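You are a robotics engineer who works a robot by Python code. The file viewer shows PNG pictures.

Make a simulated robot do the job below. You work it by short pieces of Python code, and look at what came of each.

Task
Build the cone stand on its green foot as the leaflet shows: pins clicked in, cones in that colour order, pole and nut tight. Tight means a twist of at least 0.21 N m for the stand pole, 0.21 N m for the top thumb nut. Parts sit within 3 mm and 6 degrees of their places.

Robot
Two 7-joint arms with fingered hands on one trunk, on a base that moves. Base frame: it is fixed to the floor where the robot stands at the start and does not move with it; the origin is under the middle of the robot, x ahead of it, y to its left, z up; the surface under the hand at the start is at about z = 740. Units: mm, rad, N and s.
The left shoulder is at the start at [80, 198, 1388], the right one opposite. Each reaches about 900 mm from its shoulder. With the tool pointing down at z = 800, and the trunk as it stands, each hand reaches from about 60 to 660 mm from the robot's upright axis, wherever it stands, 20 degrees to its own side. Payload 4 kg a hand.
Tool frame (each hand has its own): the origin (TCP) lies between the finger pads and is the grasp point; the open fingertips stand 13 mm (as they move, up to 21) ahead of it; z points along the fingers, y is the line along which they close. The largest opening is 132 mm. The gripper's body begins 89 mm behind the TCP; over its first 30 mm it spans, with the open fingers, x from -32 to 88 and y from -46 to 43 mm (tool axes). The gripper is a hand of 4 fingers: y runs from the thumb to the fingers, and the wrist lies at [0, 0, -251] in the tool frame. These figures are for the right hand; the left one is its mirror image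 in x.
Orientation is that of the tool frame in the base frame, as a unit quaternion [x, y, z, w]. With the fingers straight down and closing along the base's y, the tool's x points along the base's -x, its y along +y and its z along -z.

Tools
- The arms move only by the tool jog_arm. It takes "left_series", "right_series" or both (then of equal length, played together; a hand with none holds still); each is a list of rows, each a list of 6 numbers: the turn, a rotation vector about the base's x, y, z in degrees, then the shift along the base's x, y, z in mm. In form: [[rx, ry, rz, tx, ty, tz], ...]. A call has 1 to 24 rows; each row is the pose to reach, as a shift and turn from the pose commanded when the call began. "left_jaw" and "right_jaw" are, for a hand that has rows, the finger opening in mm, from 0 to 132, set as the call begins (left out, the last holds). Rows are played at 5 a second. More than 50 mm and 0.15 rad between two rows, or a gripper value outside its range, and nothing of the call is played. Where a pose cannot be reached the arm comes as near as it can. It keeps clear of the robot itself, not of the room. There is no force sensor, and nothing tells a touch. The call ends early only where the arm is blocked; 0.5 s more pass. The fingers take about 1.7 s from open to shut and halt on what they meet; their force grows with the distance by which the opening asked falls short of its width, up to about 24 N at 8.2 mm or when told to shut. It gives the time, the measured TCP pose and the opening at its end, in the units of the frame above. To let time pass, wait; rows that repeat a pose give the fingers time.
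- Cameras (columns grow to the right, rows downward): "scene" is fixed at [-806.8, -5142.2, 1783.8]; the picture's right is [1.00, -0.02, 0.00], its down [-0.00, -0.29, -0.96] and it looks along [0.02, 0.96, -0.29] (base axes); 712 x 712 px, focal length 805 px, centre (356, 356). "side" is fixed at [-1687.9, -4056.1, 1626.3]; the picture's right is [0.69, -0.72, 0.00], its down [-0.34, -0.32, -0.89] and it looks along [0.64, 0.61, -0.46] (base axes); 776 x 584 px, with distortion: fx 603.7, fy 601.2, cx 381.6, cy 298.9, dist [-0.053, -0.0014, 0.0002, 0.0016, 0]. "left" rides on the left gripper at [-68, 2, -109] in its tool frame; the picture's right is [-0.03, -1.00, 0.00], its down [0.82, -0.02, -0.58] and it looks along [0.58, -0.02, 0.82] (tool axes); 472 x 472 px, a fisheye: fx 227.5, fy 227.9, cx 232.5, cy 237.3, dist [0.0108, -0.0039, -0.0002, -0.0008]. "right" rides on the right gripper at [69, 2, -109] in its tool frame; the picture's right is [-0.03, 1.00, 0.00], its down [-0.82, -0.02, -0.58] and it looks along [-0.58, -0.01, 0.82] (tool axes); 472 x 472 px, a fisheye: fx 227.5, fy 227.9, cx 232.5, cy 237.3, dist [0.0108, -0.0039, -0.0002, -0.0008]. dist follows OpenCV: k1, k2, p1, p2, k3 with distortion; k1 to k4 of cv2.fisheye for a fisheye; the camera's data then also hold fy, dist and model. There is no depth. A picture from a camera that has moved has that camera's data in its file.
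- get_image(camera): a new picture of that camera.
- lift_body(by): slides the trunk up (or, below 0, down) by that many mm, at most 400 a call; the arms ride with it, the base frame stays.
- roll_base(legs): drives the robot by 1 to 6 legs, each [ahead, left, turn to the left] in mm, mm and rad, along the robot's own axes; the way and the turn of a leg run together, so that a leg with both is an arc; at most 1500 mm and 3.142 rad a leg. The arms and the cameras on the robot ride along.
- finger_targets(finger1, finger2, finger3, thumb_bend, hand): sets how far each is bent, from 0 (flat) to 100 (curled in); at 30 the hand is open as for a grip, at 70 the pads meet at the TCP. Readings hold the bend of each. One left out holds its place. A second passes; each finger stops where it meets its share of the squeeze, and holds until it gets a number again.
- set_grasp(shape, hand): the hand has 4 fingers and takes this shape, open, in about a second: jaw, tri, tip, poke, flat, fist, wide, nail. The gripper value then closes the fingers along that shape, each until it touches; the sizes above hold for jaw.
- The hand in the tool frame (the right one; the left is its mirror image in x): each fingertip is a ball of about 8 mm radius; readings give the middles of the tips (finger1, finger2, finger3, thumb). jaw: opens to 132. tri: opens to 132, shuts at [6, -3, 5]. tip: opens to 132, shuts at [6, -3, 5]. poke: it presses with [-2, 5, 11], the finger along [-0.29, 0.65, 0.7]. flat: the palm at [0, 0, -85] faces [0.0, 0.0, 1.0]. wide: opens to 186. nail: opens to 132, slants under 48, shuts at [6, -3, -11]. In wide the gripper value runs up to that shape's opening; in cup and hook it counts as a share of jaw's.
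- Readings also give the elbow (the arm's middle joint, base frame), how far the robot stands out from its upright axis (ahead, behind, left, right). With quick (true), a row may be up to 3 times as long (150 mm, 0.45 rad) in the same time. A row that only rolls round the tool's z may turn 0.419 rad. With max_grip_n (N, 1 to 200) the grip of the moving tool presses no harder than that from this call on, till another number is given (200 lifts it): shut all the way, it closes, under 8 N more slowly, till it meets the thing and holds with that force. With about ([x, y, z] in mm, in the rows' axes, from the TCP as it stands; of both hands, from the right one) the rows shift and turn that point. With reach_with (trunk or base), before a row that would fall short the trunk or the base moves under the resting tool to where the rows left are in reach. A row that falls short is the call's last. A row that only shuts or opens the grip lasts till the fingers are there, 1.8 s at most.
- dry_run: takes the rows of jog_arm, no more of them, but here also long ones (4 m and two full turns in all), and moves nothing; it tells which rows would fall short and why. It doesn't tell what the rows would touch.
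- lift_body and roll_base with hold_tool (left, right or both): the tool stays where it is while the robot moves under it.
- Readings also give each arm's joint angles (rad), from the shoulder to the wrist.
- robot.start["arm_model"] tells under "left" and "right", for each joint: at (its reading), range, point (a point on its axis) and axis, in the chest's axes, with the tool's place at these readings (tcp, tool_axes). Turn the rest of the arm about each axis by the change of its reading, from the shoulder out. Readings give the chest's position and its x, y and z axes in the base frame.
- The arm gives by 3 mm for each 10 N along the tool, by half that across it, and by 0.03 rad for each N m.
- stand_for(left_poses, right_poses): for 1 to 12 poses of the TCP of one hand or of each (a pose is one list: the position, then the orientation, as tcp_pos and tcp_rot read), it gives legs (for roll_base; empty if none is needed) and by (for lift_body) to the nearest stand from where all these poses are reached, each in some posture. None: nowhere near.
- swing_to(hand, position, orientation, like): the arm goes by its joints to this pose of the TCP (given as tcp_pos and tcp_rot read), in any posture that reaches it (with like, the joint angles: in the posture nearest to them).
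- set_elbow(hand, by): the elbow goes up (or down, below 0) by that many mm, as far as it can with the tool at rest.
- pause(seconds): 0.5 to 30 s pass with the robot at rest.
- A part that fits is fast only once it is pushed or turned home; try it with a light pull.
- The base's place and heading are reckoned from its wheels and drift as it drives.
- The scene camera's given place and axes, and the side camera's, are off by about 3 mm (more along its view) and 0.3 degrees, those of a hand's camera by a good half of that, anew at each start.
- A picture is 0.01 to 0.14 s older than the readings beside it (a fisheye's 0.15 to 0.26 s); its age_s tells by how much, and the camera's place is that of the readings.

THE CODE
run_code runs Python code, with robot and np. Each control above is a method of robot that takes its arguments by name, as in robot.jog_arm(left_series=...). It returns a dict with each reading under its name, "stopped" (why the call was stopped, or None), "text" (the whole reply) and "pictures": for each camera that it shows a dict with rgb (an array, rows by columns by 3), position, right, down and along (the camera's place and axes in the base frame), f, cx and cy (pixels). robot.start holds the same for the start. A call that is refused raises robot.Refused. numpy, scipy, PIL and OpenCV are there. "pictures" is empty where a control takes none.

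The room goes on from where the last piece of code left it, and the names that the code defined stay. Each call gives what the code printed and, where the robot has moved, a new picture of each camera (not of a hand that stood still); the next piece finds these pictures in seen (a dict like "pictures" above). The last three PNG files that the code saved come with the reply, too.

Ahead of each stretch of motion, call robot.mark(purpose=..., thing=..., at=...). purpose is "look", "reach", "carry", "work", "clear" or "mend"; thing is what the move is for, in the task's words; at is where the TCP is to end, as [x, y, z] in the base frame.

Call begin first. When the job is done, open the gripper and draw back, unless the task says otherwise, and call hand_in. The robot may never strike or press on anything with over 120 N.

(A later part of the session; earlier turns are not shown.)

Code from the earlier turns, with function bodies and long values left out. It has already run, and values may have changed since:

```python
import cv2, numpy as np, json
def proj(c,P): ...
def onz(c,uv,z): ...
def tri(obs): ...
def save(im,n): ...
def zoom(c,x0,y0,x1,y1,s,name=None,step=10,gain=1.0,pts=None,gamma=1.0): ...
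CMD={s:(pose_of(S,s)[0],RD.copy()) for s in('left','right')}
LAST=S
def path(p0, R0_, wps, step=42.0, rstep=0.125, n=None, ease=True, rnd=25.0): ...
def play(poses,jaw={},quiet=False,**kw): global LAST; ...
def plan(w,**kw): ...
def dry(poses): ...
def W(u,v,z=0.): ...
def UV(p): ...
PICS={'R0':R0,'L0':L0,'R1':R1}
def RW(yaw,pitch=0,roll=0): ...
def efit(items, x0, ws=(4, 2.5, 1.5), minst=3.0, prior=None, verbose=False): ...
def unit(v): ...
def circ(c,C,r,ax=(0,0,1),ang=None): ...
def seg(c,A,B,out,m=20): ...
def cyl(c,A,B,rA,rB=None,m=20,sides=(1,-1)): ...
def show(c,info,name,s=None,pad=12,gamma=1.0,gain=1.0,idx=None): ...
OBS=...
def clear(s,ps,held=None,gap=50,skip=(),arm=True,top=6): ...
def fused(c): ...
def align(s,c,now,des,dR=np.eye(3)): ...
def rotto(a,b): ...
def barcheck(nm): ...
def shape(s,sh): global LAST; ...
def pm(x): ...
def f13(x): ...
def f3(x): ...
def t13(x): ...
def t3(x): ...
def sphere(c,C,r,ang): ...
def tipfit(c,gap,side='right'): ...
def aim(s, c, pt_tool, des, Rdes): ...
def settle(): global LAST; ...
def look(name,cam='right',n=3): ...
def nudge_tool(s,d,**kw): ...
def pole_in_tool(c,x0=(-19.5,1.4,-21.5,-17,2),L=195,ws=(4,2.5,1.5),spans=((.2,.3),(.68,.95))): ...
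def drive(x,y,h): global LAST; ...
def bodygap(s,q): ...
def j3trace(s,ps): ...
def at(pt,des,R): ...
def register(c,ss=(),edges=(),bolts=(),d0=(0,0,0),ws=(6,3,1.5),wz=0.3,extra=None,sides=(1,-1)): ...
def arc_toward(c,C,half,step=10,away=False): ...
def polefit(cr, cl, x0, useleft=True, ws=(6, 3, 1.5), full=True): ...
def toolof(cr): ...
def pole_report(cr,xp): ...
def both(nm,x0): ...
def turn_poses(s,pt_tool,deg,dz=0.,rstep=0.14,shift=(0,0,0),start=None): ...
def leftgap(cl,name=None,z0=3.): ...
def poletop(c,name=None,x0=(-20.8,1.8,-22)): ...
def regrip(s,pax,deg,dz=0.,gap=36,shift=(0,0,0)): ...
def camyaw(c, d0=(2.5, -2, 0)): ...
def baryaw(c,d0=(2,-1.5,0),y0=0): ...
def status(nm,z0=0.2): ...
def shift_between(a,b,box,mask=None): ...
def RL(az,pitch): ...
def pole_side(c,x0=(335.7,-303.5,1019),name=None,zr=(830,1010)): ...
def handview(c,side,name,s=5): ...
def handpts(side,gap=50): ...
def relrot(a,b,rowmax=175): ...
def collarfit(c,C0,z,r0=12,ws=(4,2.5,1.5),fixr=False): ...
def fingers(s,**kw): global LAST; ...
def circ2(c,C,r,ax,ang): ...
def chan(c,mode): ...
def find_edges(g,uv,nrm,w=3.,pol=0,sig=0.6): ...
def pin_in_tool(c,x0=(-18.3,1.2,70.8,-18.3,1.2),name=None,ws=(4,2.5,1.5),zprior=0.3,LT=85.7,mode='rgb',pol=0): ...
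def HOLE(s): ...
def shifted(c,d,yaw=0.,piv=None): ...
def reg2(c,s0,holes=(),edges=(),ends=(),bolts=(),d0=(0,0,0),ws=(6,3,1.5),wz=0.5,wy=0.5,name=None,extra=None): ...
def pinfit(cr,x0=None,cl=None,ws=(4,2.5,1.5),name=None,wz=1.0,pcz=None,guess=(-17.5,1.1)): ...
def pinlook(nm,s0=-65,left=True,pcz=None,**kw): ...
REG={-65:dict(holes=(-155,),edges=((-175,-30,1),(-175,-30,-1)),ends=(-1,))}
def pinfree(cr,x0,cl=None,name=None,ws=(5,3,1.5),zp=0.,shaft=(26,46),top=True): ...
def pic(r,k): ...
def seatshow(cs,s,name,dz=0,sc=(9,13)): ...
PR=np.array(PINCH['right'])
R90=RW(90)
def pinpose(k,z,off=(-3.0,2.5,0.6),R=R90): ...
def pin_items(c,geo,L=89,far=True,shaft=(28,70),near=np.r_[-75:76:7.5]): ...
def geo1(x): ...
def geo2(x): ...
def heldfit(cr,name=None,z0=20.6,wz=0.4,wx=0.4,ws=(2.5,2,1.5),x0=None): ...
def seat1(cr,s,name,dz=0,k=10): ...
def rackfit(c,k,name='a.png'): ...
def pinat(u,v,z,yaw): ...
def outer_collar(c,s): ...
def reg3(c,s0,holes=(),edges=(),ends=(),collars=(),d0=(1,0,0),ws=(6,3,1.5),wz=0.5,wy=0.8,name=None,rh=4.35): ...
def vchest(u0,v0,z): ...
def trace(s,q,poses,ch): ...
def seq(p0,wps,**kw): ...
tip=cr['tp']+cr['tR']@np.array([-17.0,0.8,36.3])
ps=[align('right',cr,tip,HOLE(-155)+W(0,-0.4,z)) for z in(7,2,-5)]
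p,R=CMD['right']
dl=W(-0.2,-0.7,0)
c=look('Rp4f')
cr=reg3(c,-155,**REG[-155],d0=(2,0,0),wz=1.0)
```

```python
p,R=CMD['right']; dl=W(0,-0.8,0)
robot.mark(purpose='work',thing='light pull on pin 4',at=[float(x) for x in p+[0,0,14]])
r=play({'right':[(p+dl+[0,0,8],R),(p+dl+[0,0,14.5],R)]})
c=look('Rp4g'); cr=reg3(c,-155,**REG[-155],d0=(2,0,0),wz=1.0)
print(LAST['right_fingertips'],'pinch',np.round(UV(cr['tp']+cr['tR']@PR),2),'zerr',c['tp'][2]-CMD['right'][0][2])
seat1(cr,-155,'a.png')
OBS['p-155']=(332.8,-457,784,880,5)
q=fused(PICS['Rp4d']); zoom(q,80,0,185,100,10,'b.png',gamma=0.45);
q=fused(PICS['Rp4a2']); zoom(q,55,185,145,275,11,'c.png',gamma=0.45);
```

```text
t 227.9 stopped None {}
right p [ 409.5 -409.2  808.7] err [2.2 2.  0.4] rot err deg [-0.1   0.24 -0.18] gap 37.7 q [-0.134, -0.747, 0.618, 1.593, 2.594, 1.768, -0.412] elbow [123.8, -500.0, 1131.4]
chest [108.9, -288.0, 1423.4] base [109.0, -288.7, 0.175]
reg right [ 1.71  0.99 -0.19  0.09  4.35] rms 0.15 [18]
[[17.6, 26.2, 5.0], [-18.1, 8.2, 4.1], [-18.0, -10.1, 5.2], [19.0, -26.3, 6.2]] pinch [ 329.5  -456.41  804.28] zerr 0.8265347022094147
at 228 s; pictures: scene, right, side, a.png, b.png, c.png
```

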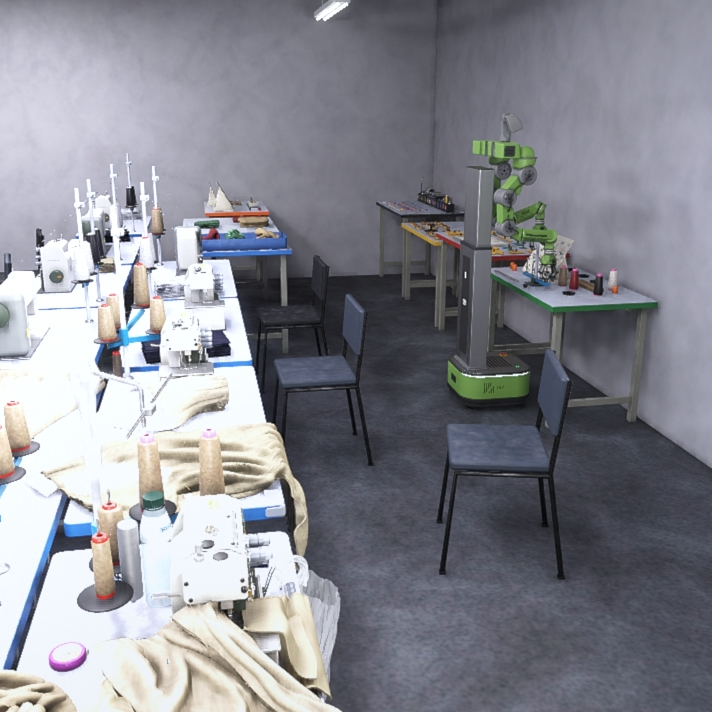

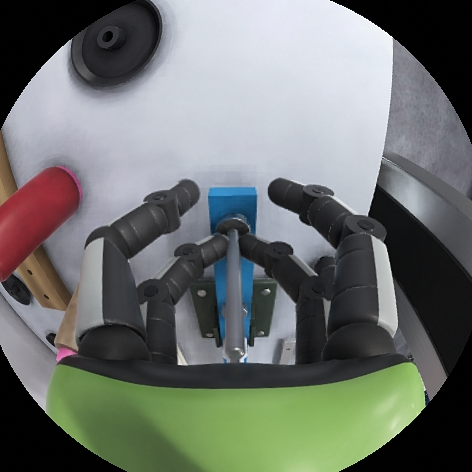

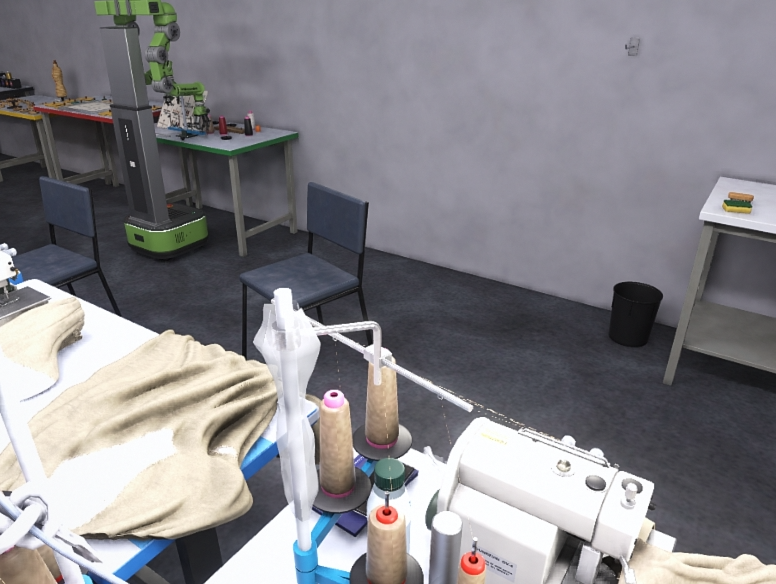

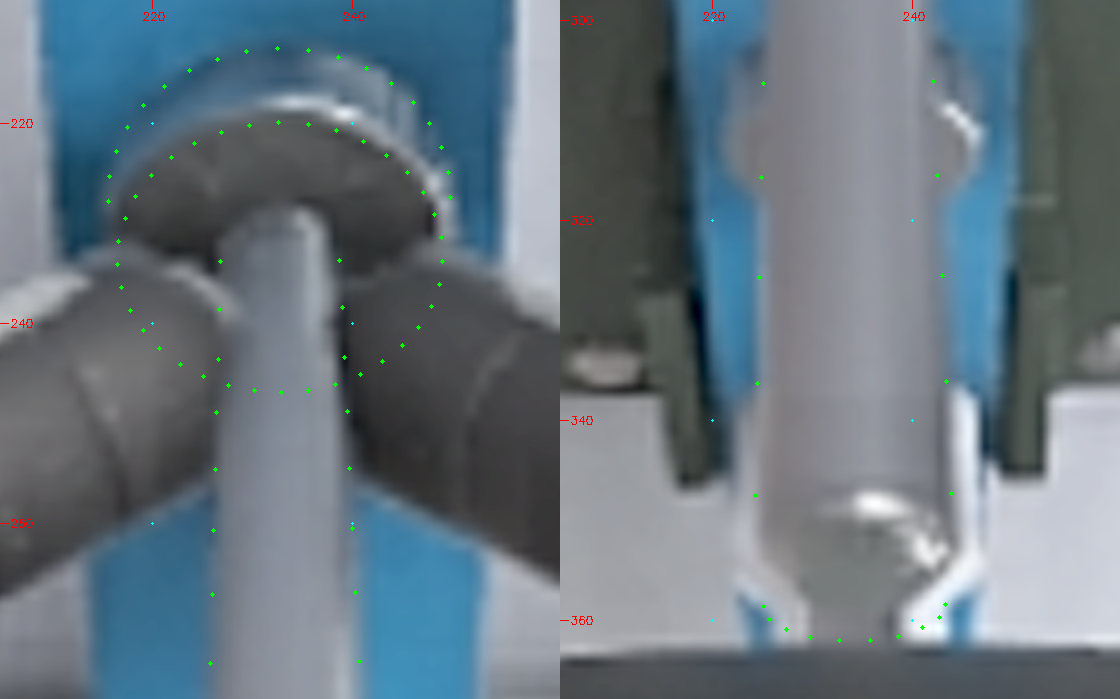

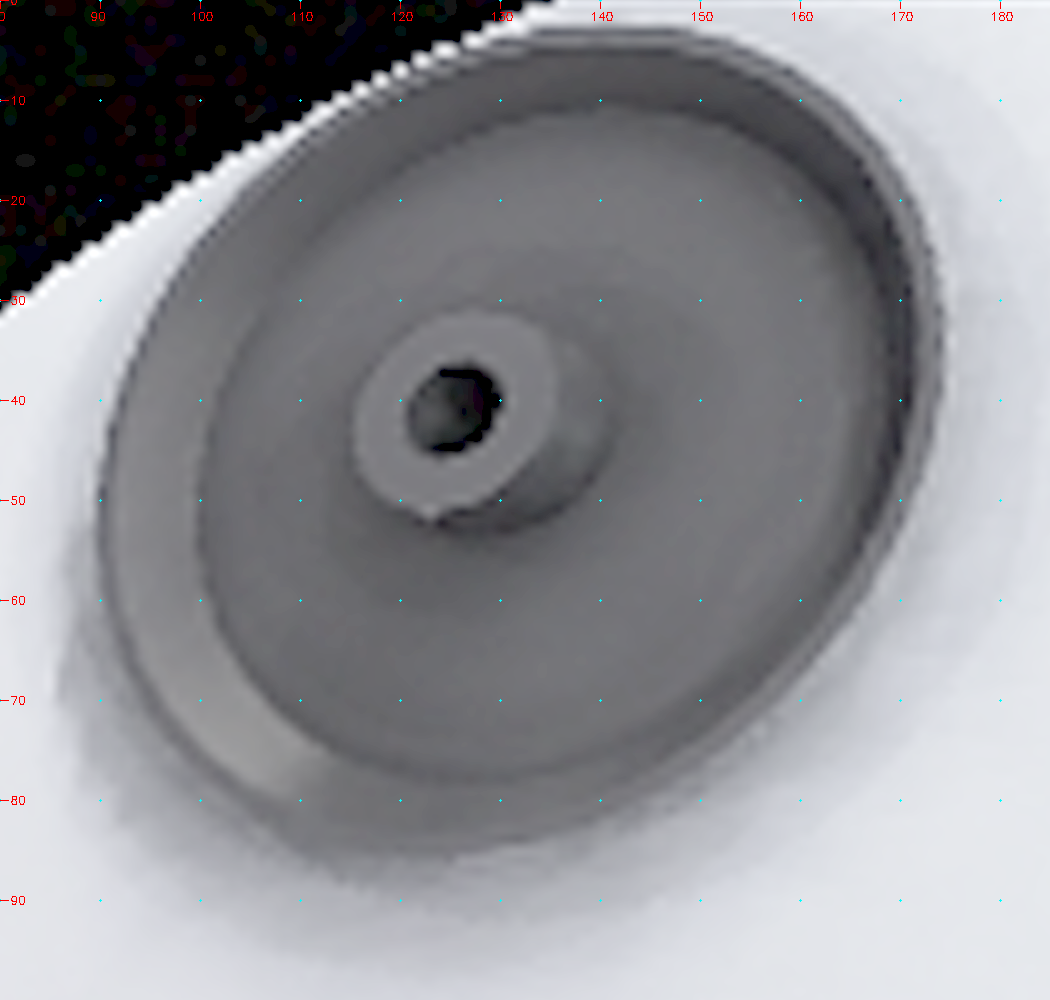

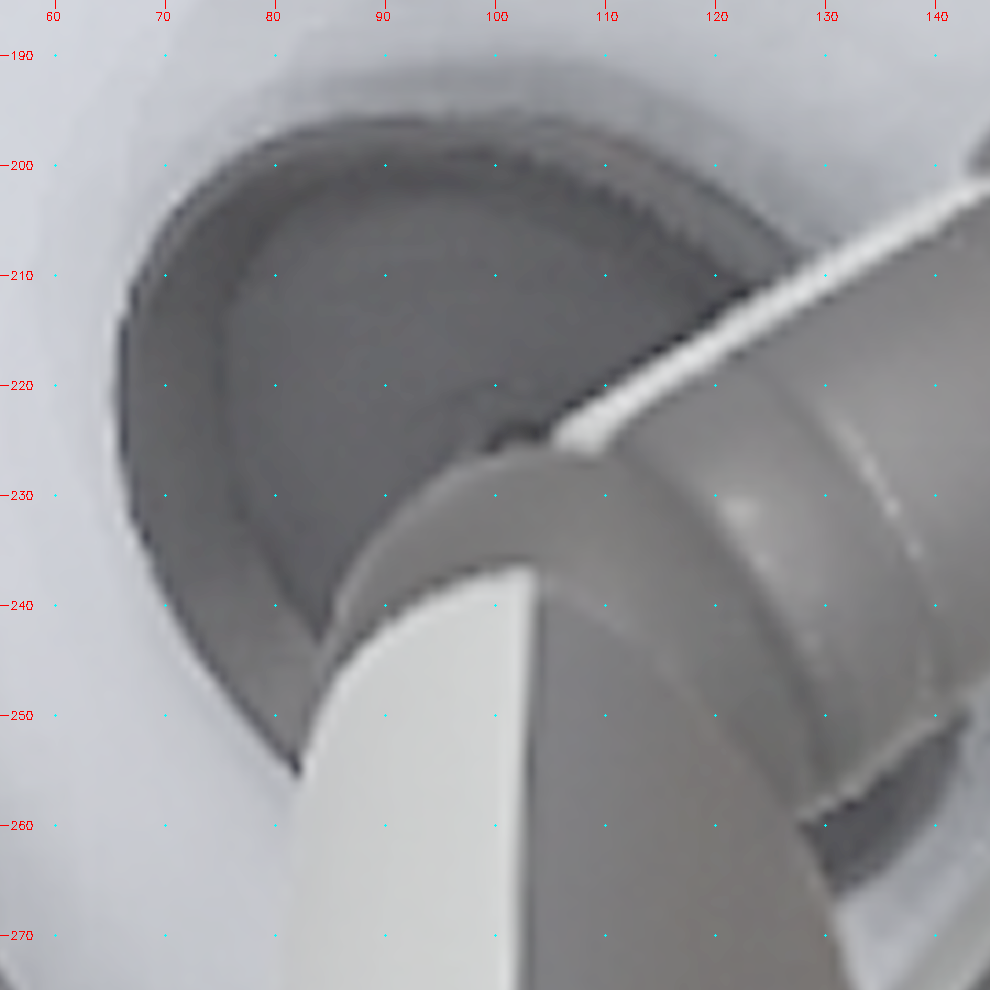

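```python
def gam(c,g=0.5):
    e=dict(c); e['rgb']=np.clip(255*(c['rgb'].astype(np.float32)/255)**g,0,255).astype(np.uint8); return e
D1=W(418,-603,748)
ims=[]
for k in PICS:
    if not k.startswith('R'): continue
    try: q=fused(PICS[k])
    except Exception as e: continue
    m=proj(q,D1); dist=np.linalg.norm(q['position']-D1)
    if np.hypot(m[0]-235,m[1]-237)<215 and m[1]<350 and dist<420: print(k,np.round(m),round(dist),round(np.degrees(np.arcsin((q['position'][2]-748)/dist))))
q=fused(PICS['R40']); m=proj(q,D1); zoom(q,m[0]-38,m[1]-45,m[0]+38,m[1]+45,11,'a.png',gamma=0.45);
q=fused(PICS['Lp4_0']); m=proj(q,D1); zoom(q,m[0]-20,m[1]-15,m[0]+20,m[1]+15,22,'b.png',gamma=0.45);
q=fused(PICS['Rp4g']); m=proj(q,W(734,-323,748)); zoom(q,m[0]-25,m[1]-25,m[0]+25,m[1]+25,18,'c.png',gamma=0.45);
```

```text
R3 [174. 101.] 351 76
R7 [217.  97.] 276 86
R14 [361. 122.] 391 59
R15 [361. 124.] 390 59
R16 [360. 123.] 388 60
at 228 s; pictures: a.png, b.png, c.png
```

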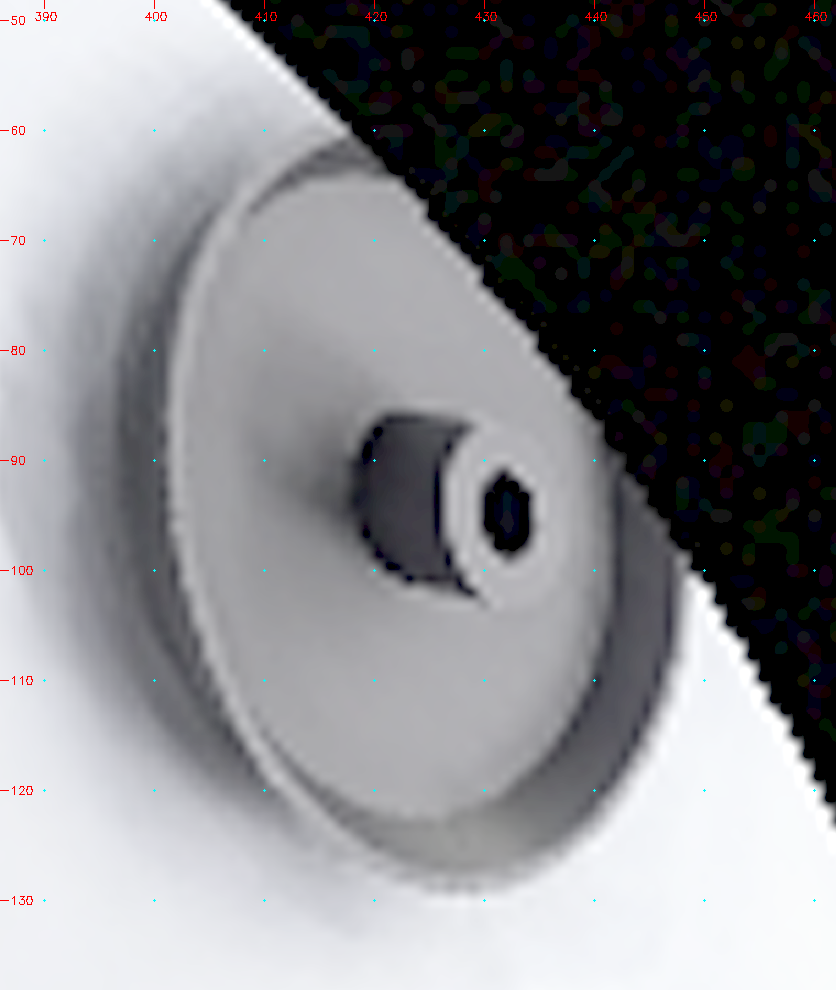

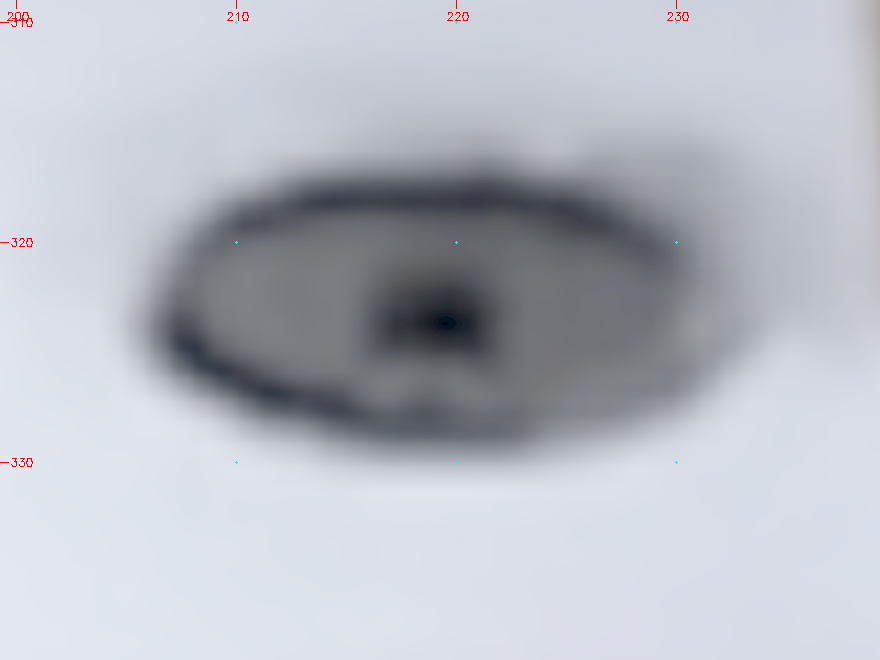

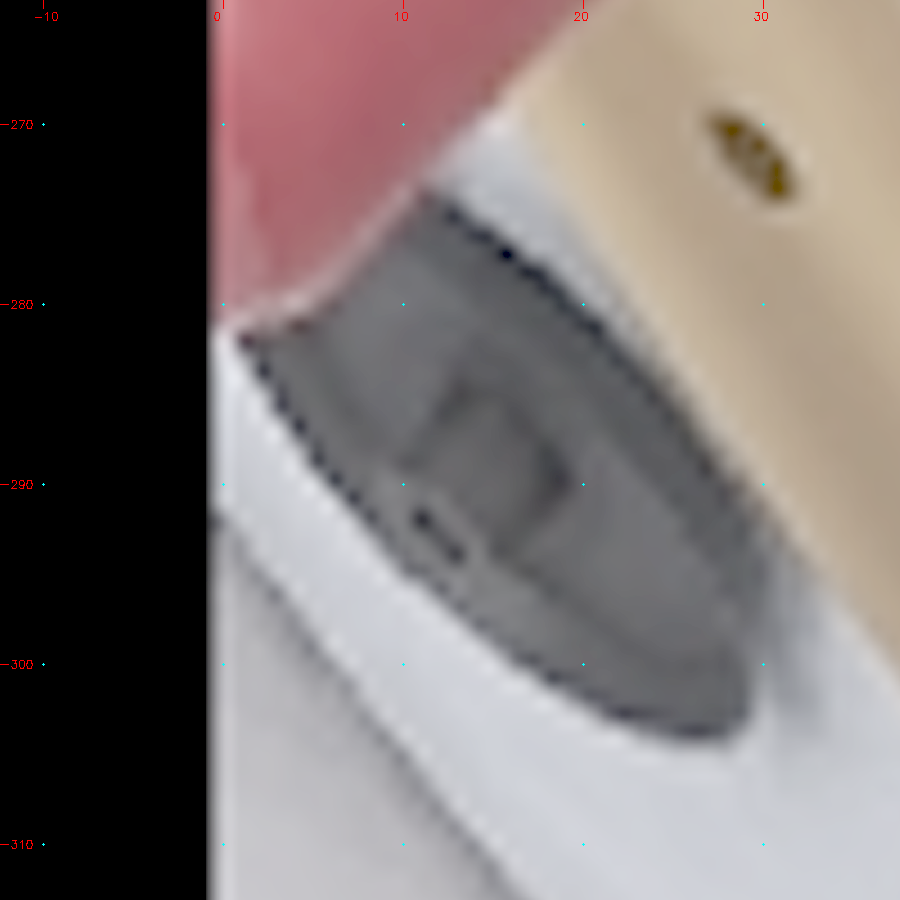

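```python
qa=gam(fused(PICS['Rp4d'])); qb=gam(fused(PICS['R40']))
P,e=tri([(qa,(125.4,40.9)),(qb,(432.1,95.0))]); print(np.round(UV(P),2),e)
print('rim pts a',np.round(UV(onz(qa,np.array([[174.3,35],[90,52],[145,3]]),750)),1))
# x: ua,va,ub,vb,r_rim,z_rim,r_floor,z_floor,r_hub,z_hub,r_hole,r_bot
def Ca(x,z): return W(x[0],x[1],z)
def Cb(x,z): return W(x[2],x[3],z)
def vis(c,f):
    def g(x):
        return f(x)
    return g
def arc(c,C,r,a): return circ2(c,C,r,[0,0,1],a)
u,v,zh=UV(P)
it=[(qa,lambda x:arc(qa,Ca(x,x[5]),x[4],np.r_[-150:-100:8,165:205:8]*0+np.r_[105:155:8,165:205:8]),None,0),
    (qa,lambda x:arc(qa,Ca(x,x[7]),x[6],np.r_[100:261:8]),None,0),
    (qa,lambda x:arc(qa,Ca(x,x[9]),x[8],np.r_[0:360:12]),None,0),
    (qa,lambda x:arc(qa,Ca(x,x[9]),x[10],np.r_[0:360:20]),None,1),
    (qb,lambda x:arc(qb,Cb(x,x[9]),x[10],np.r_[0:360:20]),None,1),
    (qb,lambda x:arc(qb,Cb(x,x[9]),x[8],np.r_[-60:61:12]),None,-1),
    (qb,lambda x:arc(qb,Cb(x,x[7]),x[8],np.r_[-70:71:12]),None,1),
    (qb,lambda x:arc(qb,Cb(x,x[5]),x[4],np.r_[-60:61:8]),None,-1),
    (qb,lambda x:arc(qb,Cb(x,740),x[11],np.r_[-40:41:8]),None,1)]
x0=[u,v,u,v,38,750,32,743,9,zh,4.3,36]
M=np.vstack([it_[1](np.array(x0))[0] for it_ in it[:4]]); a=zoom(qa,80,0,185,100,7,pts=np.vstack([M,arc(qa,Ca(x0,750),38,np.r_[0:360:10])[0]]))
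M=np.vstack([it_[1](np.array(x0))[0] for it_ in it[4:]]); b=zoom(qb,385,45,455,145,7,pts=np.vstack([M,arc(qb,Cb(x0,750),38,np.r_[0:360:10])[0],arc(qb,Cb(x0,743),32,np.r_[0:360:10])[0]]))
save(np.hstack([a,b]),'a.png')
```

```text
[ 415.44 -602.91  758.3 ] [array([-0.01, -0.15]), array([-0.04,  0.11])]
rim pts a [[ 377.2 -601.2  750. ]
 [ 454.5 -605.8  750. ]
 [ 401.  -638.6  750. ]]
at 228 s; pictures: a.png
```

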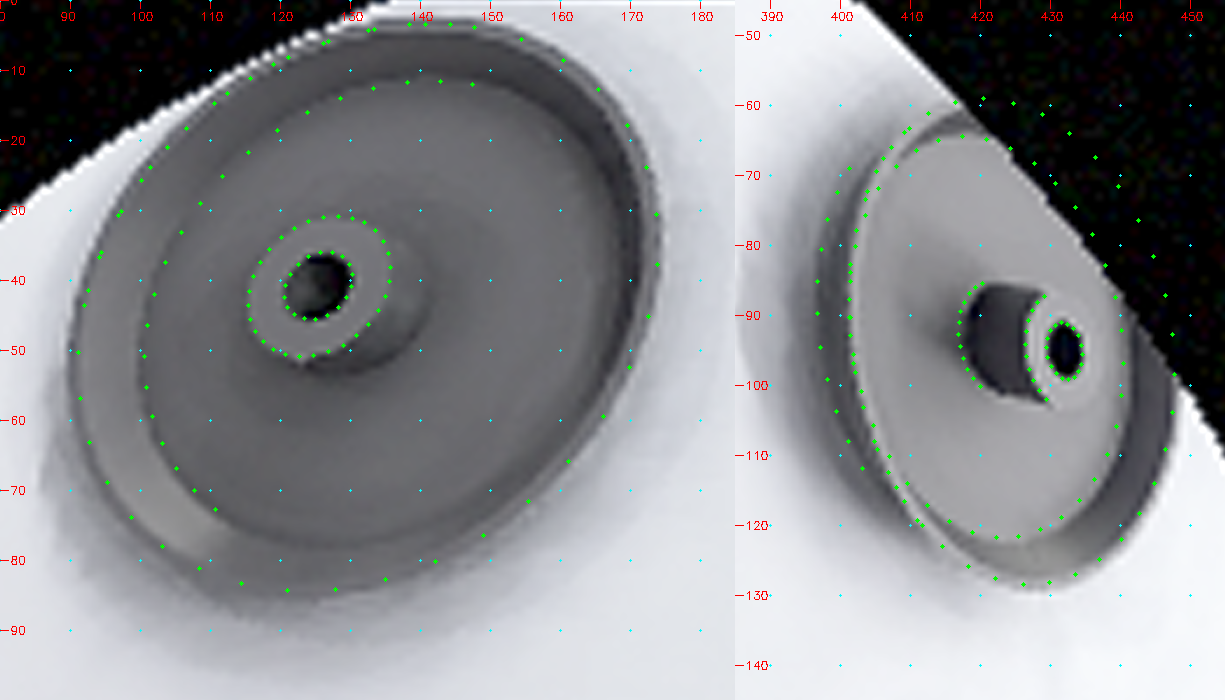

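```python
it[0]=(qa,lambda x:arc(qa,Ca(x,x[5]),x[4],np.r_[-110:-50:8,40:100:8,190:250:8]),None,1)
it.append((qb,lambda x:arc(qb,Cb(x,x[5]),x[4],np.r_[95:150:6]),None,1))
it.append((qb,lambda x:arc(qb,Cb(x,x[7]),x[6],np.r_[95:170:6]),None,-1))
x,i=efit(it,x0,ws=(2.5,2,1.5),minst=1.5); print(dict(zip('ua va ub vb r_rim z_rim r_floor z_floor r_hub z_hub r_hole r_bot'.split(),np.round(x,2))),i['rms'],i['n'])
a=show(qa,i,None,s=7,idx=range(4)); b=show(qb,i,None,s=7,idx=range(4,11))
Hh=max(a.shape[0],b.shape[0]); save(np.hstack([np.pad(m,((0,Hh-m.shape[0]),(0,0),(0,0))) for m in (a,b)]),'a.png')
```

```text
{'ua': np.float64(413.3), 'va': np.float64(-601.02), 'ub': np.float64(420.85), 'vb': np.float64(-602.03), 'r_rim': np.float64(37.85), 'z_rim': np.float64(756.28), 'r_floor': np.float64(31.41), 'z_floor': np.float64(749.88), 'r_hub': np.float64(8.73), 'z_hub': np.float64(763.4), 'r_hole': np.float64(4.1), 'r_bot': np.float64(31.27)} 0.26360377163581095 [23, 21, 30, 18, 18, 11, 12, 14, 10, 10, 13]
at 228 s; pictures: a.png
```

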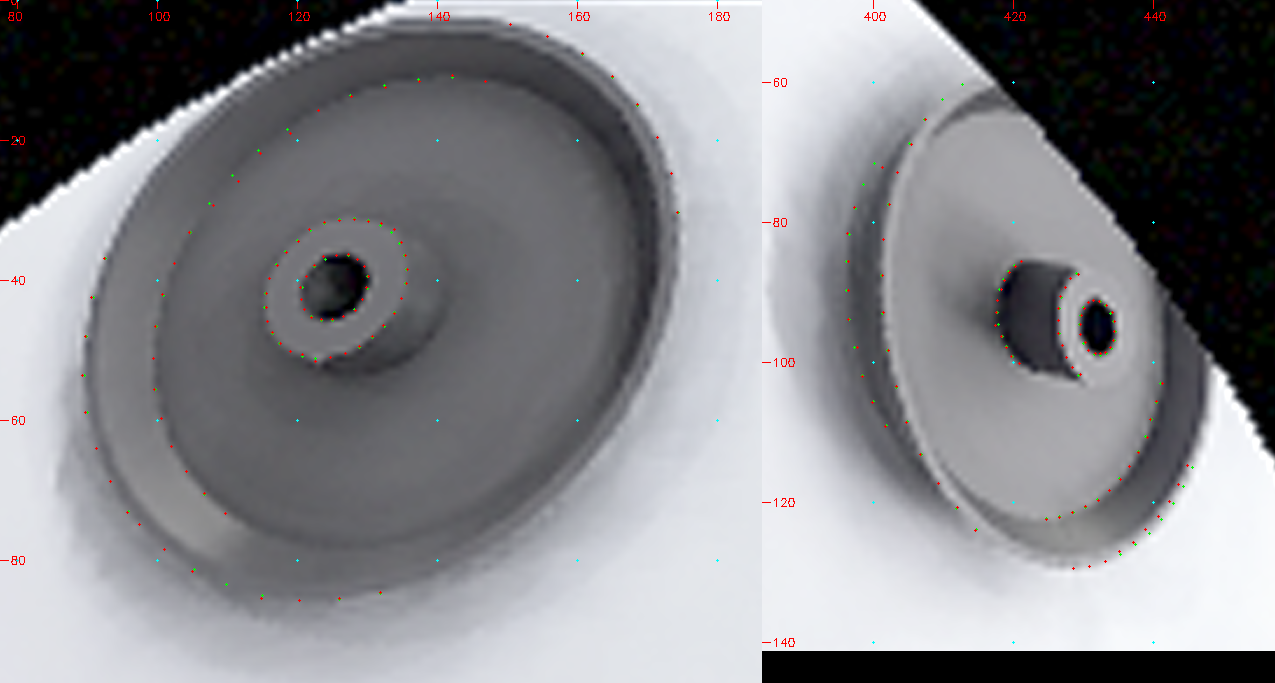

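```python
x,i=efit(it,[u,v,u,v,39,751,32.3,744.5,9,zh,4.3,37],ws=(2.5,2,1.5),minst=1.5,prior=lambda x:[3*(x[0]-x[2]),1*(x[1]-x[3])]); print({k:float(a) for k,a in zip('ua va ub vb r_rim z_rim r_floor z_floor r_hub z_hub r_hole r_bot'.split(),np.round(x,2))},i['rms'],i['n'])
# other discs in stored views
DISC={'D1':(415.4,-602.9),'D2':(734,-323),'D3':(737,-141),'D4':(747,84)}
for nm in('D2','D3','D4'):
    C=W(*DISC[nm],751); L=[]
    for k in PICS:
        try: q=fused(PICS[k])
        except Exception as e: continue
        m=proj(q,C); dist=np.linalg.norm(q['position']-C)
        if np.hypot(m[0]-235,m[1]-237)<215 and m[1]<355 and dist<520 and (UV(q['position'])[0]>560 or UV(q['position'])[2]>1100): L.append((k,tuple(np.round(m).astype(int).tolist()),round(dist)))
    print(nm,L)
```

```text
{'ua': 415.52, 'va': -602.65, 'ub': 415.52, 'vb': -602.97, 'r_rim': 38.9, 'z_rim': 751.05, 'r_floor': 32.29, 'z_floor': 744.47, 'r_hub': 8.97, 'z_hub': 758.35, 'r_hole': 4.21, 'r_bot': 36.45} 0.253202243831557 [23, 21, 30, 18, 18, 11, 12, 14, 9, 10, 13]
D2 [('R13', (178, 237), 510), ('R14', (179, 266), 467), ('R15', (179, 267), 468), ('R16', (178, 267), 468), ('R17', (183, 249), 512), ('R35', (164, 281), 369), ('R39', (163, 281), 368), ('R40', (152, 300), 336), ('R41', (158, 284), 358), ('Rp2a', (134, 305), 274), ('Rp2b', (130, 309), 270), ('Rp2c', (135, 294), 283), ('Rp3a', (117, 275), 239), ('Rp3b', (116, 278), 236), ('Rp4a', (102, 230), 214), ('Rp4a2', (96, 235), 206), ('Rp4b', (96, 234), 207)]
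D3 [('R35', (183, 339), 512), ('R39', (183, 338), 511), ('R41', (179, 342), 502), ('Rp4a', (152, 339), 338), ('Rp4a2', (148, 344), 333), ('Rp4b', (148, 343), 333)]
D4 []
at 228 s; pictures: none, as the robot has not moved
```

```python
def topfit(cr,s,ws=(3,2,1.5),x0=(0,0)):
    H=HOLE(s)
    def geo(x): return H,unit(W(x[0],x[1],95))
    it=[(cr,lambda x:cyl(cr,H+45*geo(x)[1],H+88*geo(x)[1],4,m=12),None,0),(cr,lambda x:circ2(cr,H+94.3*geo(x)[1],3.9,geo(x)[1],np.arange(110,251,10)),None,0)]
    x,i=efit(it,list(x0),ws=ws,minst=1.5,prior=lambda x:[.05*x[0],.05*x[1]]); print('top offset',s,np.round(x,2),round(i['rms'],2),i['n']); return x,show(cr,i,None,s=7,pad=8)
ims=[]
q=reg3(fused(PICS['Rp4_0']),0,holes=(-155,),edges=((85,130,1),(85,130,-1),(-170,-100,1),(-170,-125,-1)),collars=(65,-65),d0=(2,-1,0),ws=(6,4,2,1.5))
for s in(65,-65): ims.append(topfit(q,s)[1])
for k in('Rp3d','Rp3g'):
    q=reg3(fused(PICS[k]),65,**REG[65],d0=(3,0,0)); ims.append(topfit(q,155)[1])
Hh=max(m.shape[0] for m in ims); save(np.hstack([np.pad(m,((0,Hh-m.shape[0]),(0,0),(0,0))) for m in ims]),'a.png')
save(cv2.resize(PICS['Rp3h']['rgb'],None,fx=2,fy=2,interpolation=cv2.INTER_CUBIC),'b.png')
```

```text
reg right [ 2.77 -2.22 -1.15  0.26  3.48] rms 0.29 [30, 27, 34]
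top offset 65 [-0.93 -2.91] 0.48 [22, 13]
top offset -65 [0.45 0.07] 0.4 [24, 15]
reg right [3.31 0.01 0.18 0.11 4.35] rms 0.18 [41, 16]
top offset 155 [-0.24 -0.47] 0.62 [11, 11]
reg right [ 3.21 -1.68  0.06  0.08  4.35] rms 0.2 [39, 16]
top offset 155 [-0.51 -0.48] 0.69 [10, 5]
at 228 s; pictures: b.png
```

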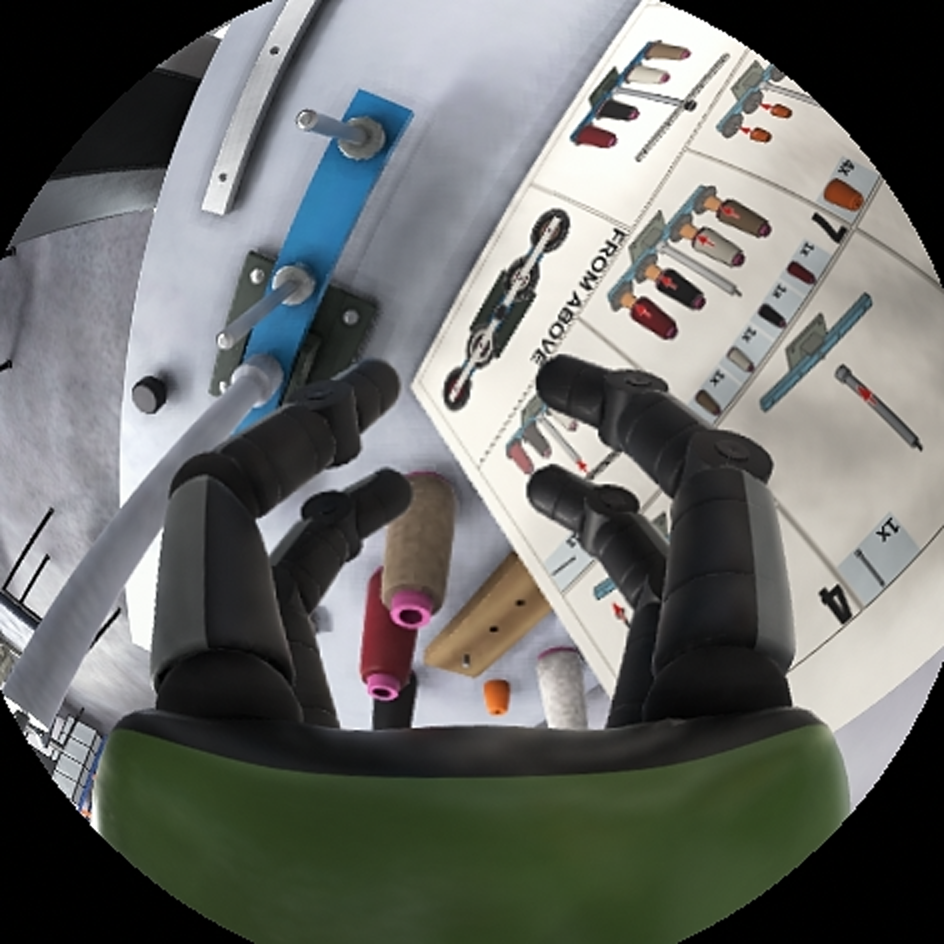

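```python
q1=reg3(fused(PICS['Rp3h']),100,edges=((85,135,1),(85,135,-1)),ends=(1,),collars=(65,155),d0=(2,-1,0),ws=(6,4,2,1.5),name='c.png')
q2=reg3(fused(PICS['Rp4_0']),0,holes=(-155,),edges=((85,130,1),(85,130,-1),(-170,-100,1),(-170,-125,-1)),collars=(65,-65),d0=(2,-1,0),ws=(6,4,2,1.5))
ims=[]
for q,s in((q1,65),(q1,155),(q2,65),(q2,-65)):
    H=HOLE(s); pts=np.vstack([circ(q,H+[0,0,94],4)[0],circ(q,H+[0,0,7],12)[0],cyl(q,H+[0,0,8],H+[0,0,94],4,m=10)[0]])
    m=proj(q,H+[0,0,50]); ims.append(zoom(q,m[0]-30,m[1]-30,m[0]+30,m[1]+30,9,pts=pts,step=20))
    topfit(q,s)
save(np.vstack([np.hstack([m[:535,:535] for m in ims[:2]]),np.hstack([m[:535,:535] for m in ims[2:]])]),'a.png')
```

```text
reg right [ 3.7  -0.98  0.71  0.38  4.35] rms 0.42 [29, 34]
reg right [ 2.77 -2.22 -1.15  0.26  3.48] rms 0.29 [30, 27, 34]
top offset 65 [ 2.93 -2.62] 0.44 [24, 15]
top offset 155 [ 1.87 -2.24] 0.49 [23, 15]
top offset 65 [-0.93 -2.91] 0.48 [22, 13]
top offset -65 [0.45 0.07] 0.4 [24, 15]
at 228 s; pictures: c.png, a.png
```

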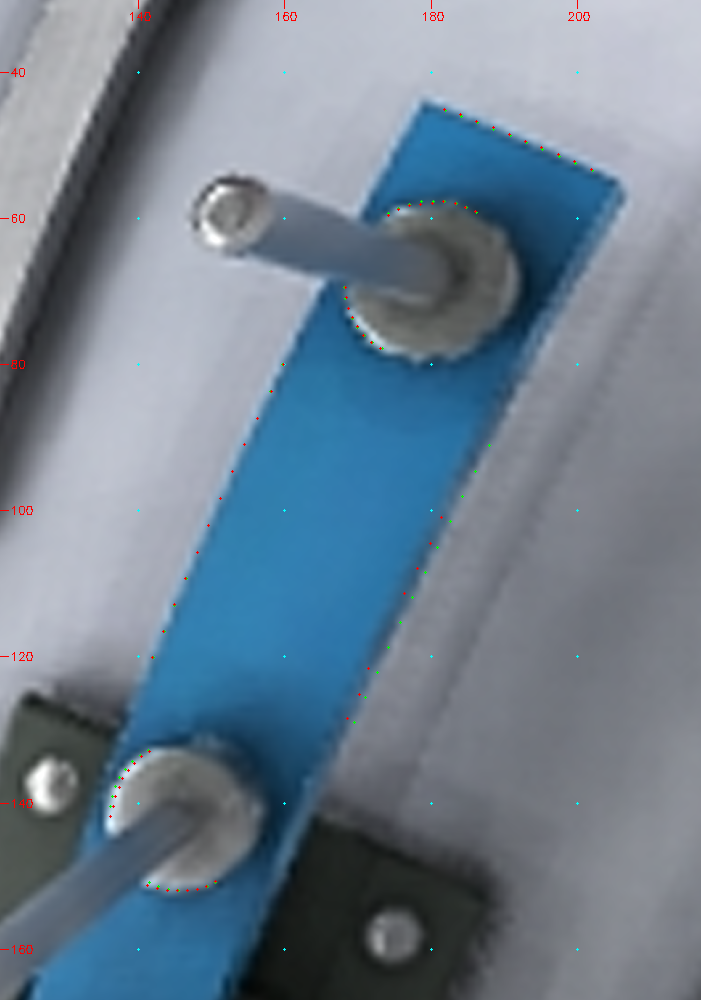

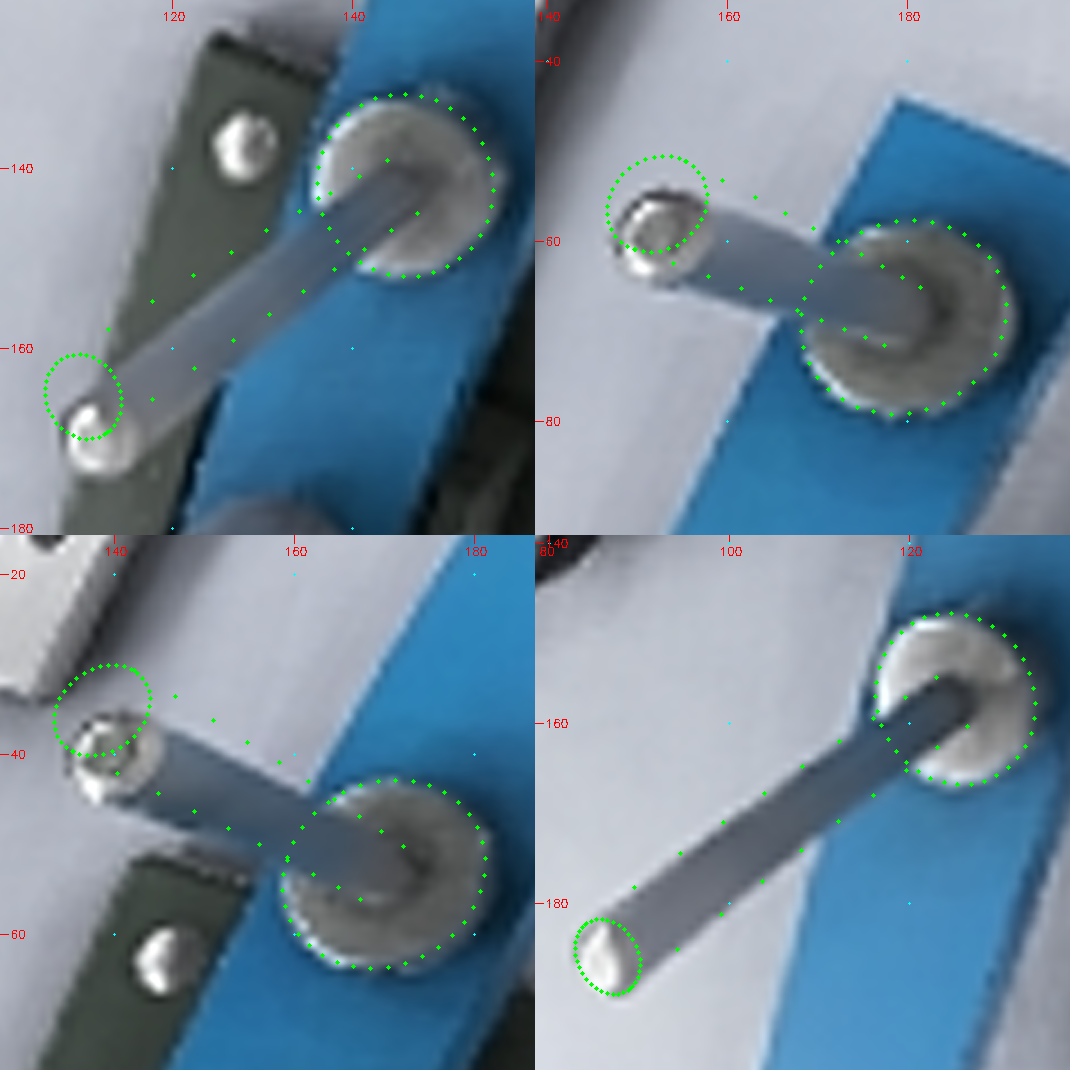

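```python
ims=[]
for k in('Rp3d','Rp3e','Rp3f','Rp3g'):
    q=reg3(fused(PICS[k]),65,**REG[65],d0=(3,0,0)); H=HOLE(155)
    pts=np.vstack([circ(q,H+[0,0,94],4)[0],circ(q,H+[0,0,7],12)[0],cyl(q,H+[0,0,8],H+[0,0,94],4,m=10)[0]])
    m=proj(q,H+[0,0,55]); ims.append(zoom(q,m[0]-72,m[1]-50,m[0]+88,m[1]+70,4,pts=pts,step=20)[:470,:630])
save(np.vstack([np.hstack(ims[:2]),np.hstack(ims[2:])]),'a.png')
```

```text
reg right [3.31 0.01 0.18 0.11 4.35] rms 0.18 [41, 16]
reg right [ 2.96 -0.84  0.75  0.11  4.35] rms 0.24 [40, 16]
reg right [ 2.4  -0.85 -0.16 -0.01  4.35] rms 0.23 [39, 16]
reg right [ 3.21 -1.68  0.06  0.08  4.35] rms 0.2 [39, 16]
at 228 s; pictures: a.png
```

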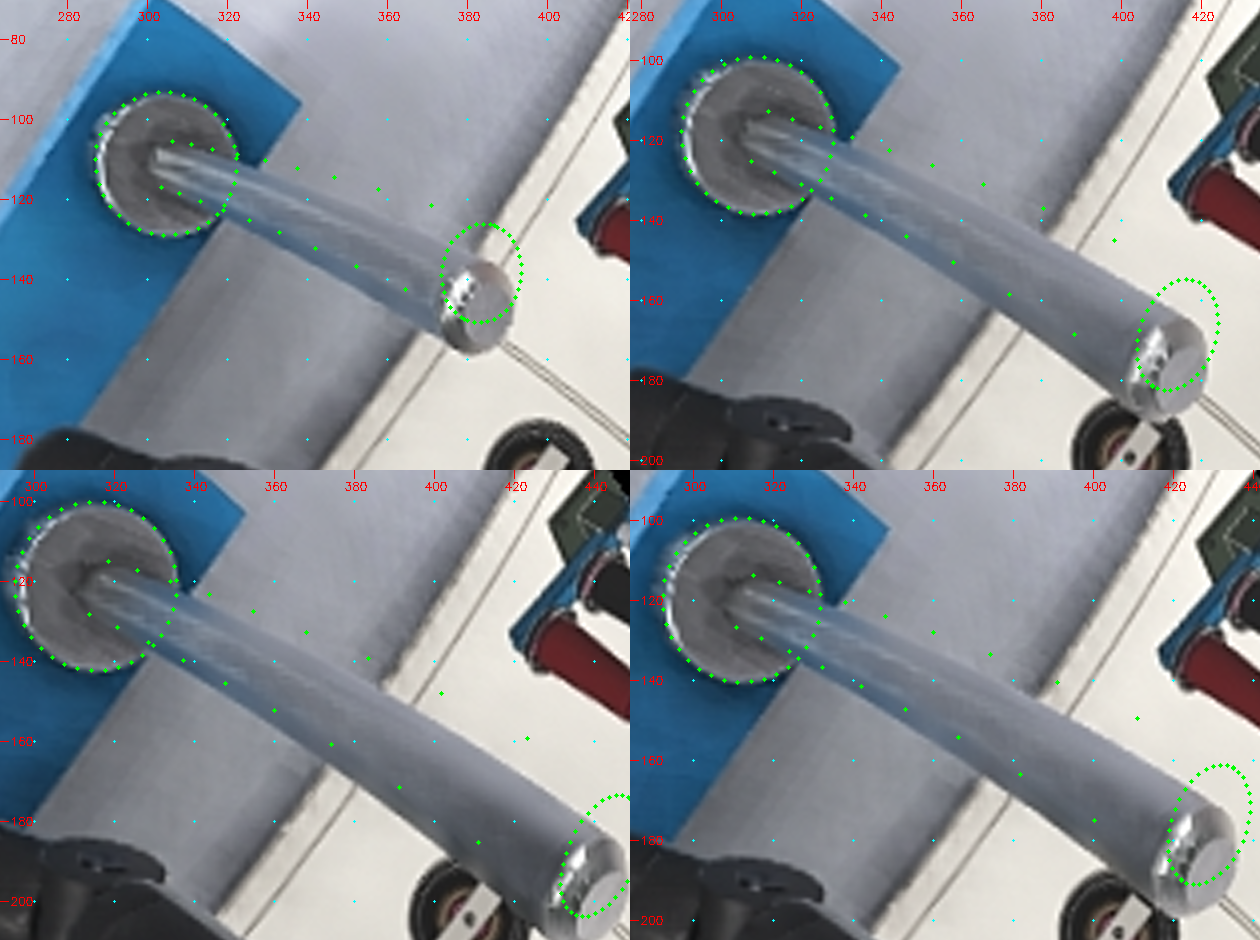

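```python
XC=-13.0
DP={'right':np.array([XC,1.2,5.]),'left':np.array([1.0-XC,-1.0,5.])}
def discat(s,u,v,z,R): return at(DP[s],W(u,v,z),R)
p,R=CMD['right']; u,v=DISC['D1']
for yaw in(90,60,120):
    Rd=RW(yaw); off=W(-3,-0.5,-2)
    e=discat('right',u,v,749+14,Rd); e=(e[0]+off,Rd)
    wr=[(p+[0,0,98],R),(W(385,-545,895),RW((90+yaw)/2)),(e[0]+W(-4,4,50),Rd),e]
    ps=plan({'right':wr},step=41,rnd=25); print(yaw)
    j3trace('right',ps['right']); clear('right',ps['right']+[(e[0]-[0,0,14],Rd)],gap=96,top=5); print(dry(ps)[:160])
```

```text
90
right body gap [27, 27, 23, 2, -12, 3, 14, 29, 41, 48]
rows 11 clear: [('hand/table', -1, 10), ('hand/p-155', 21, 0), ('hand/black', 26, 9), ('hand/red', 50, 5), ('hand/p-65', 68, 0)]
qmin [-0.12 -0.9   0.54  1.13  2.42  1.6  -0.96  0.01] qmax [ 0.39 -0.33  0.89  1.75  2.67  2.11 -0.45  0.02] end [ 0.39 -0.33  0.54  1.13  2.67  1.6  -0.87  0.01]
every row is in reach
right fingertips at the last pose, as now bent (base frame): [[495.0, -557.0, 763.0], [506.0, -518.0, 763.0], [524.0, -515.0, 763.0], [546
60
right body gap [27, 28, 17, -6, -3, 11, 27, 41, 47]
rows 10 clear: [('hand/table', -1, 9), ('hand/p-155', 22, 0), ('hand/black', 31, 8), ('hand/red', 57, 4), ('hand/p-65', 68, 0)]
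qmin [-0.12 -0.89  0.5   1.19  2.41  1.61 -0.65  0.01] qmax [ 0.4  -0.34  0.86  1.74  2.66  2.13 -0.36  0.02] end [ 0.4  -0.34  0.5   1.19  2.66  1.61 -0.36  0.01]
every row is in reach
right fingertips at the last pose, as now bent (base frame): [[480.0, -543.0, 763.0], [509.0, -515.0, 763.0], [526.0, -521.0, 763.0], [529
120
right body gap [27, 27, 23, 2, -13, 0, 12, 28, 41, 47]
rows 11 clear: [('hand/table', -1, 10), ('hand/black', 21, 9), ('hand/p-155', 21, 0), ('hand/red', 44, 6), ('hand/p-65', 68, 0)]
qmin [-0.12 -0.9   0.58  1.08  2.42  1.59 -1.44  0.01] qmax [ 0.38 -0.34  0.91  1.75  2.67  2.11 -0.45  0.03] end [ 0.38 -0.34  0.58  1.08  2.67  1.59 -1.37  0.01]
every row is in reach
right fingertips at the last pose, as now bent (base frame): [[515.0, -562.0, 763.0], [506.0, -523.0, 763.0], [519.0, -511.0, 763.0], [556
at 228 s; pictures: scene, side
```

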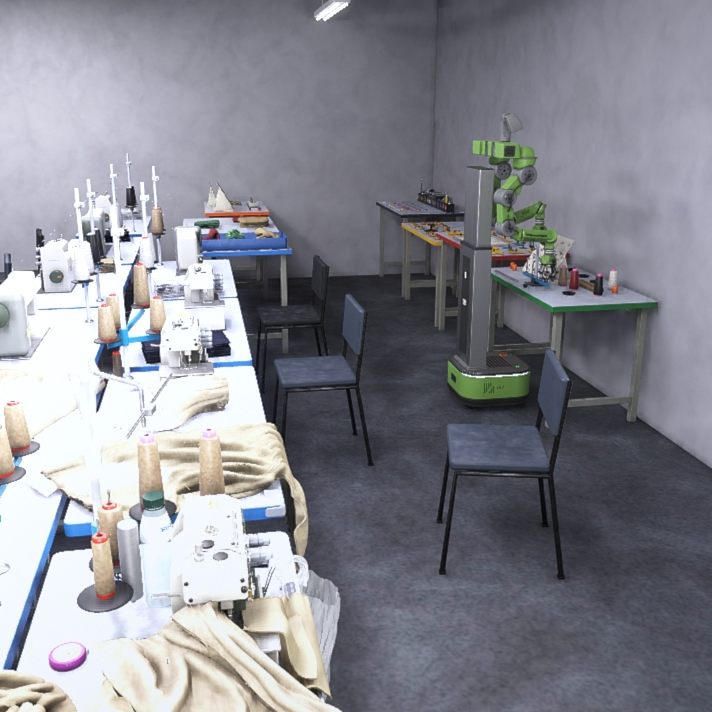

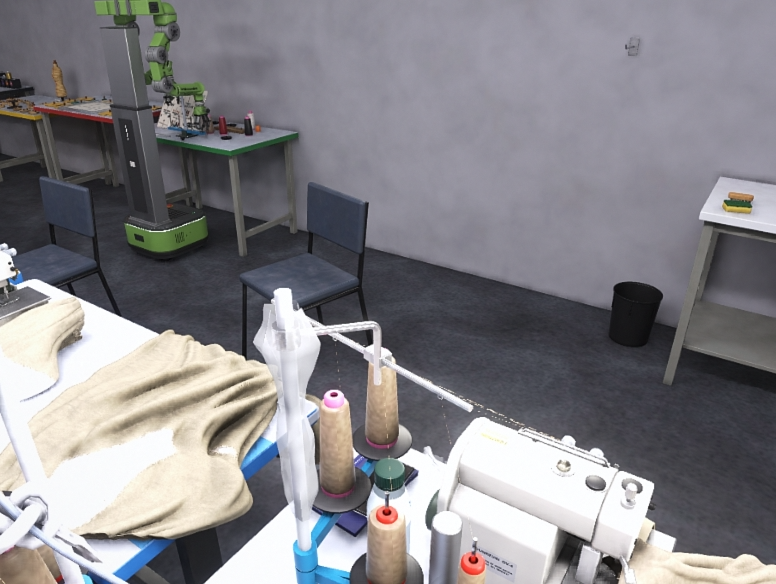

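```python
p,R=CMD['right']
top=at(DP['right'],HOLE(-155)+W(2,0,0)+[0,0,95+10+9],R90); top=(top[0]+W(-3,-0.5,-3),R90)
ps=[(p+W(0.8,0,-4),R),(p+W(0.8,0,-4),R)]+path(p,R,[(p+[0,0,60],R),top],step=41,rnd=15)
robot.mark(purpose='clear',thing='let go of pin 4',at=[float(x) for x in top[0]])
j3trace('right',ps); r=play({'right':ps},jaw={'right':96})
c=look('Rd1_0'); print(LAST['right_fingertips'])
cr=reg3(c,-155,edges=((-176,-80,1),(-176,-80,-1)),ends=(-1,),collars=(-155,),d0=(2,0,0),wz=1.0,name='b.png')
save(cv2.resize(c['rgb'],None,fx=2,fy=2,interpolation=cv2.INTER_CUBIC),'a.png')
H=HOLE(-155); m=proj(cr,H+[0,0,60]); zoom(cr,m[0]-30,m[1]-45,m[0]+30,m[1]+75,8,'c.png',pts=np.vstack([circ(cr,HOLE(s)+[0,0,94],4)[0] for s in(-155,-65)]));
```

```text
right body gap [28, 28, 27, 27, 30, 31]
t 230.0 stopped None {}
right p [ 411.2 -404.9  902.2] err [3.5 1.1 1.9] rot err deg [-0.16 -0.01 -0.02] gap 92.3 q [-0.154, -0.895, 0.827, 1.772, 2.417, 2.108, -0.569] elbow [119.5, -506.4, 1149.9]
chest [108.4, -288.4, 1423.6] base [109.0, -288.8, 0.175]
[[18.3, 55.6, 4.9], [-18.5, 56.3, 5.1], [-17.7, -55.3, 5.2], [19.5, -55.9, 5.4]]
reg right [ 2.29  1.28 -0.17  0.27  4.35] rms 0.15 [58, 17]
at 230 s; pictures: scene, right, side, b.png, a.png, c.png
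```

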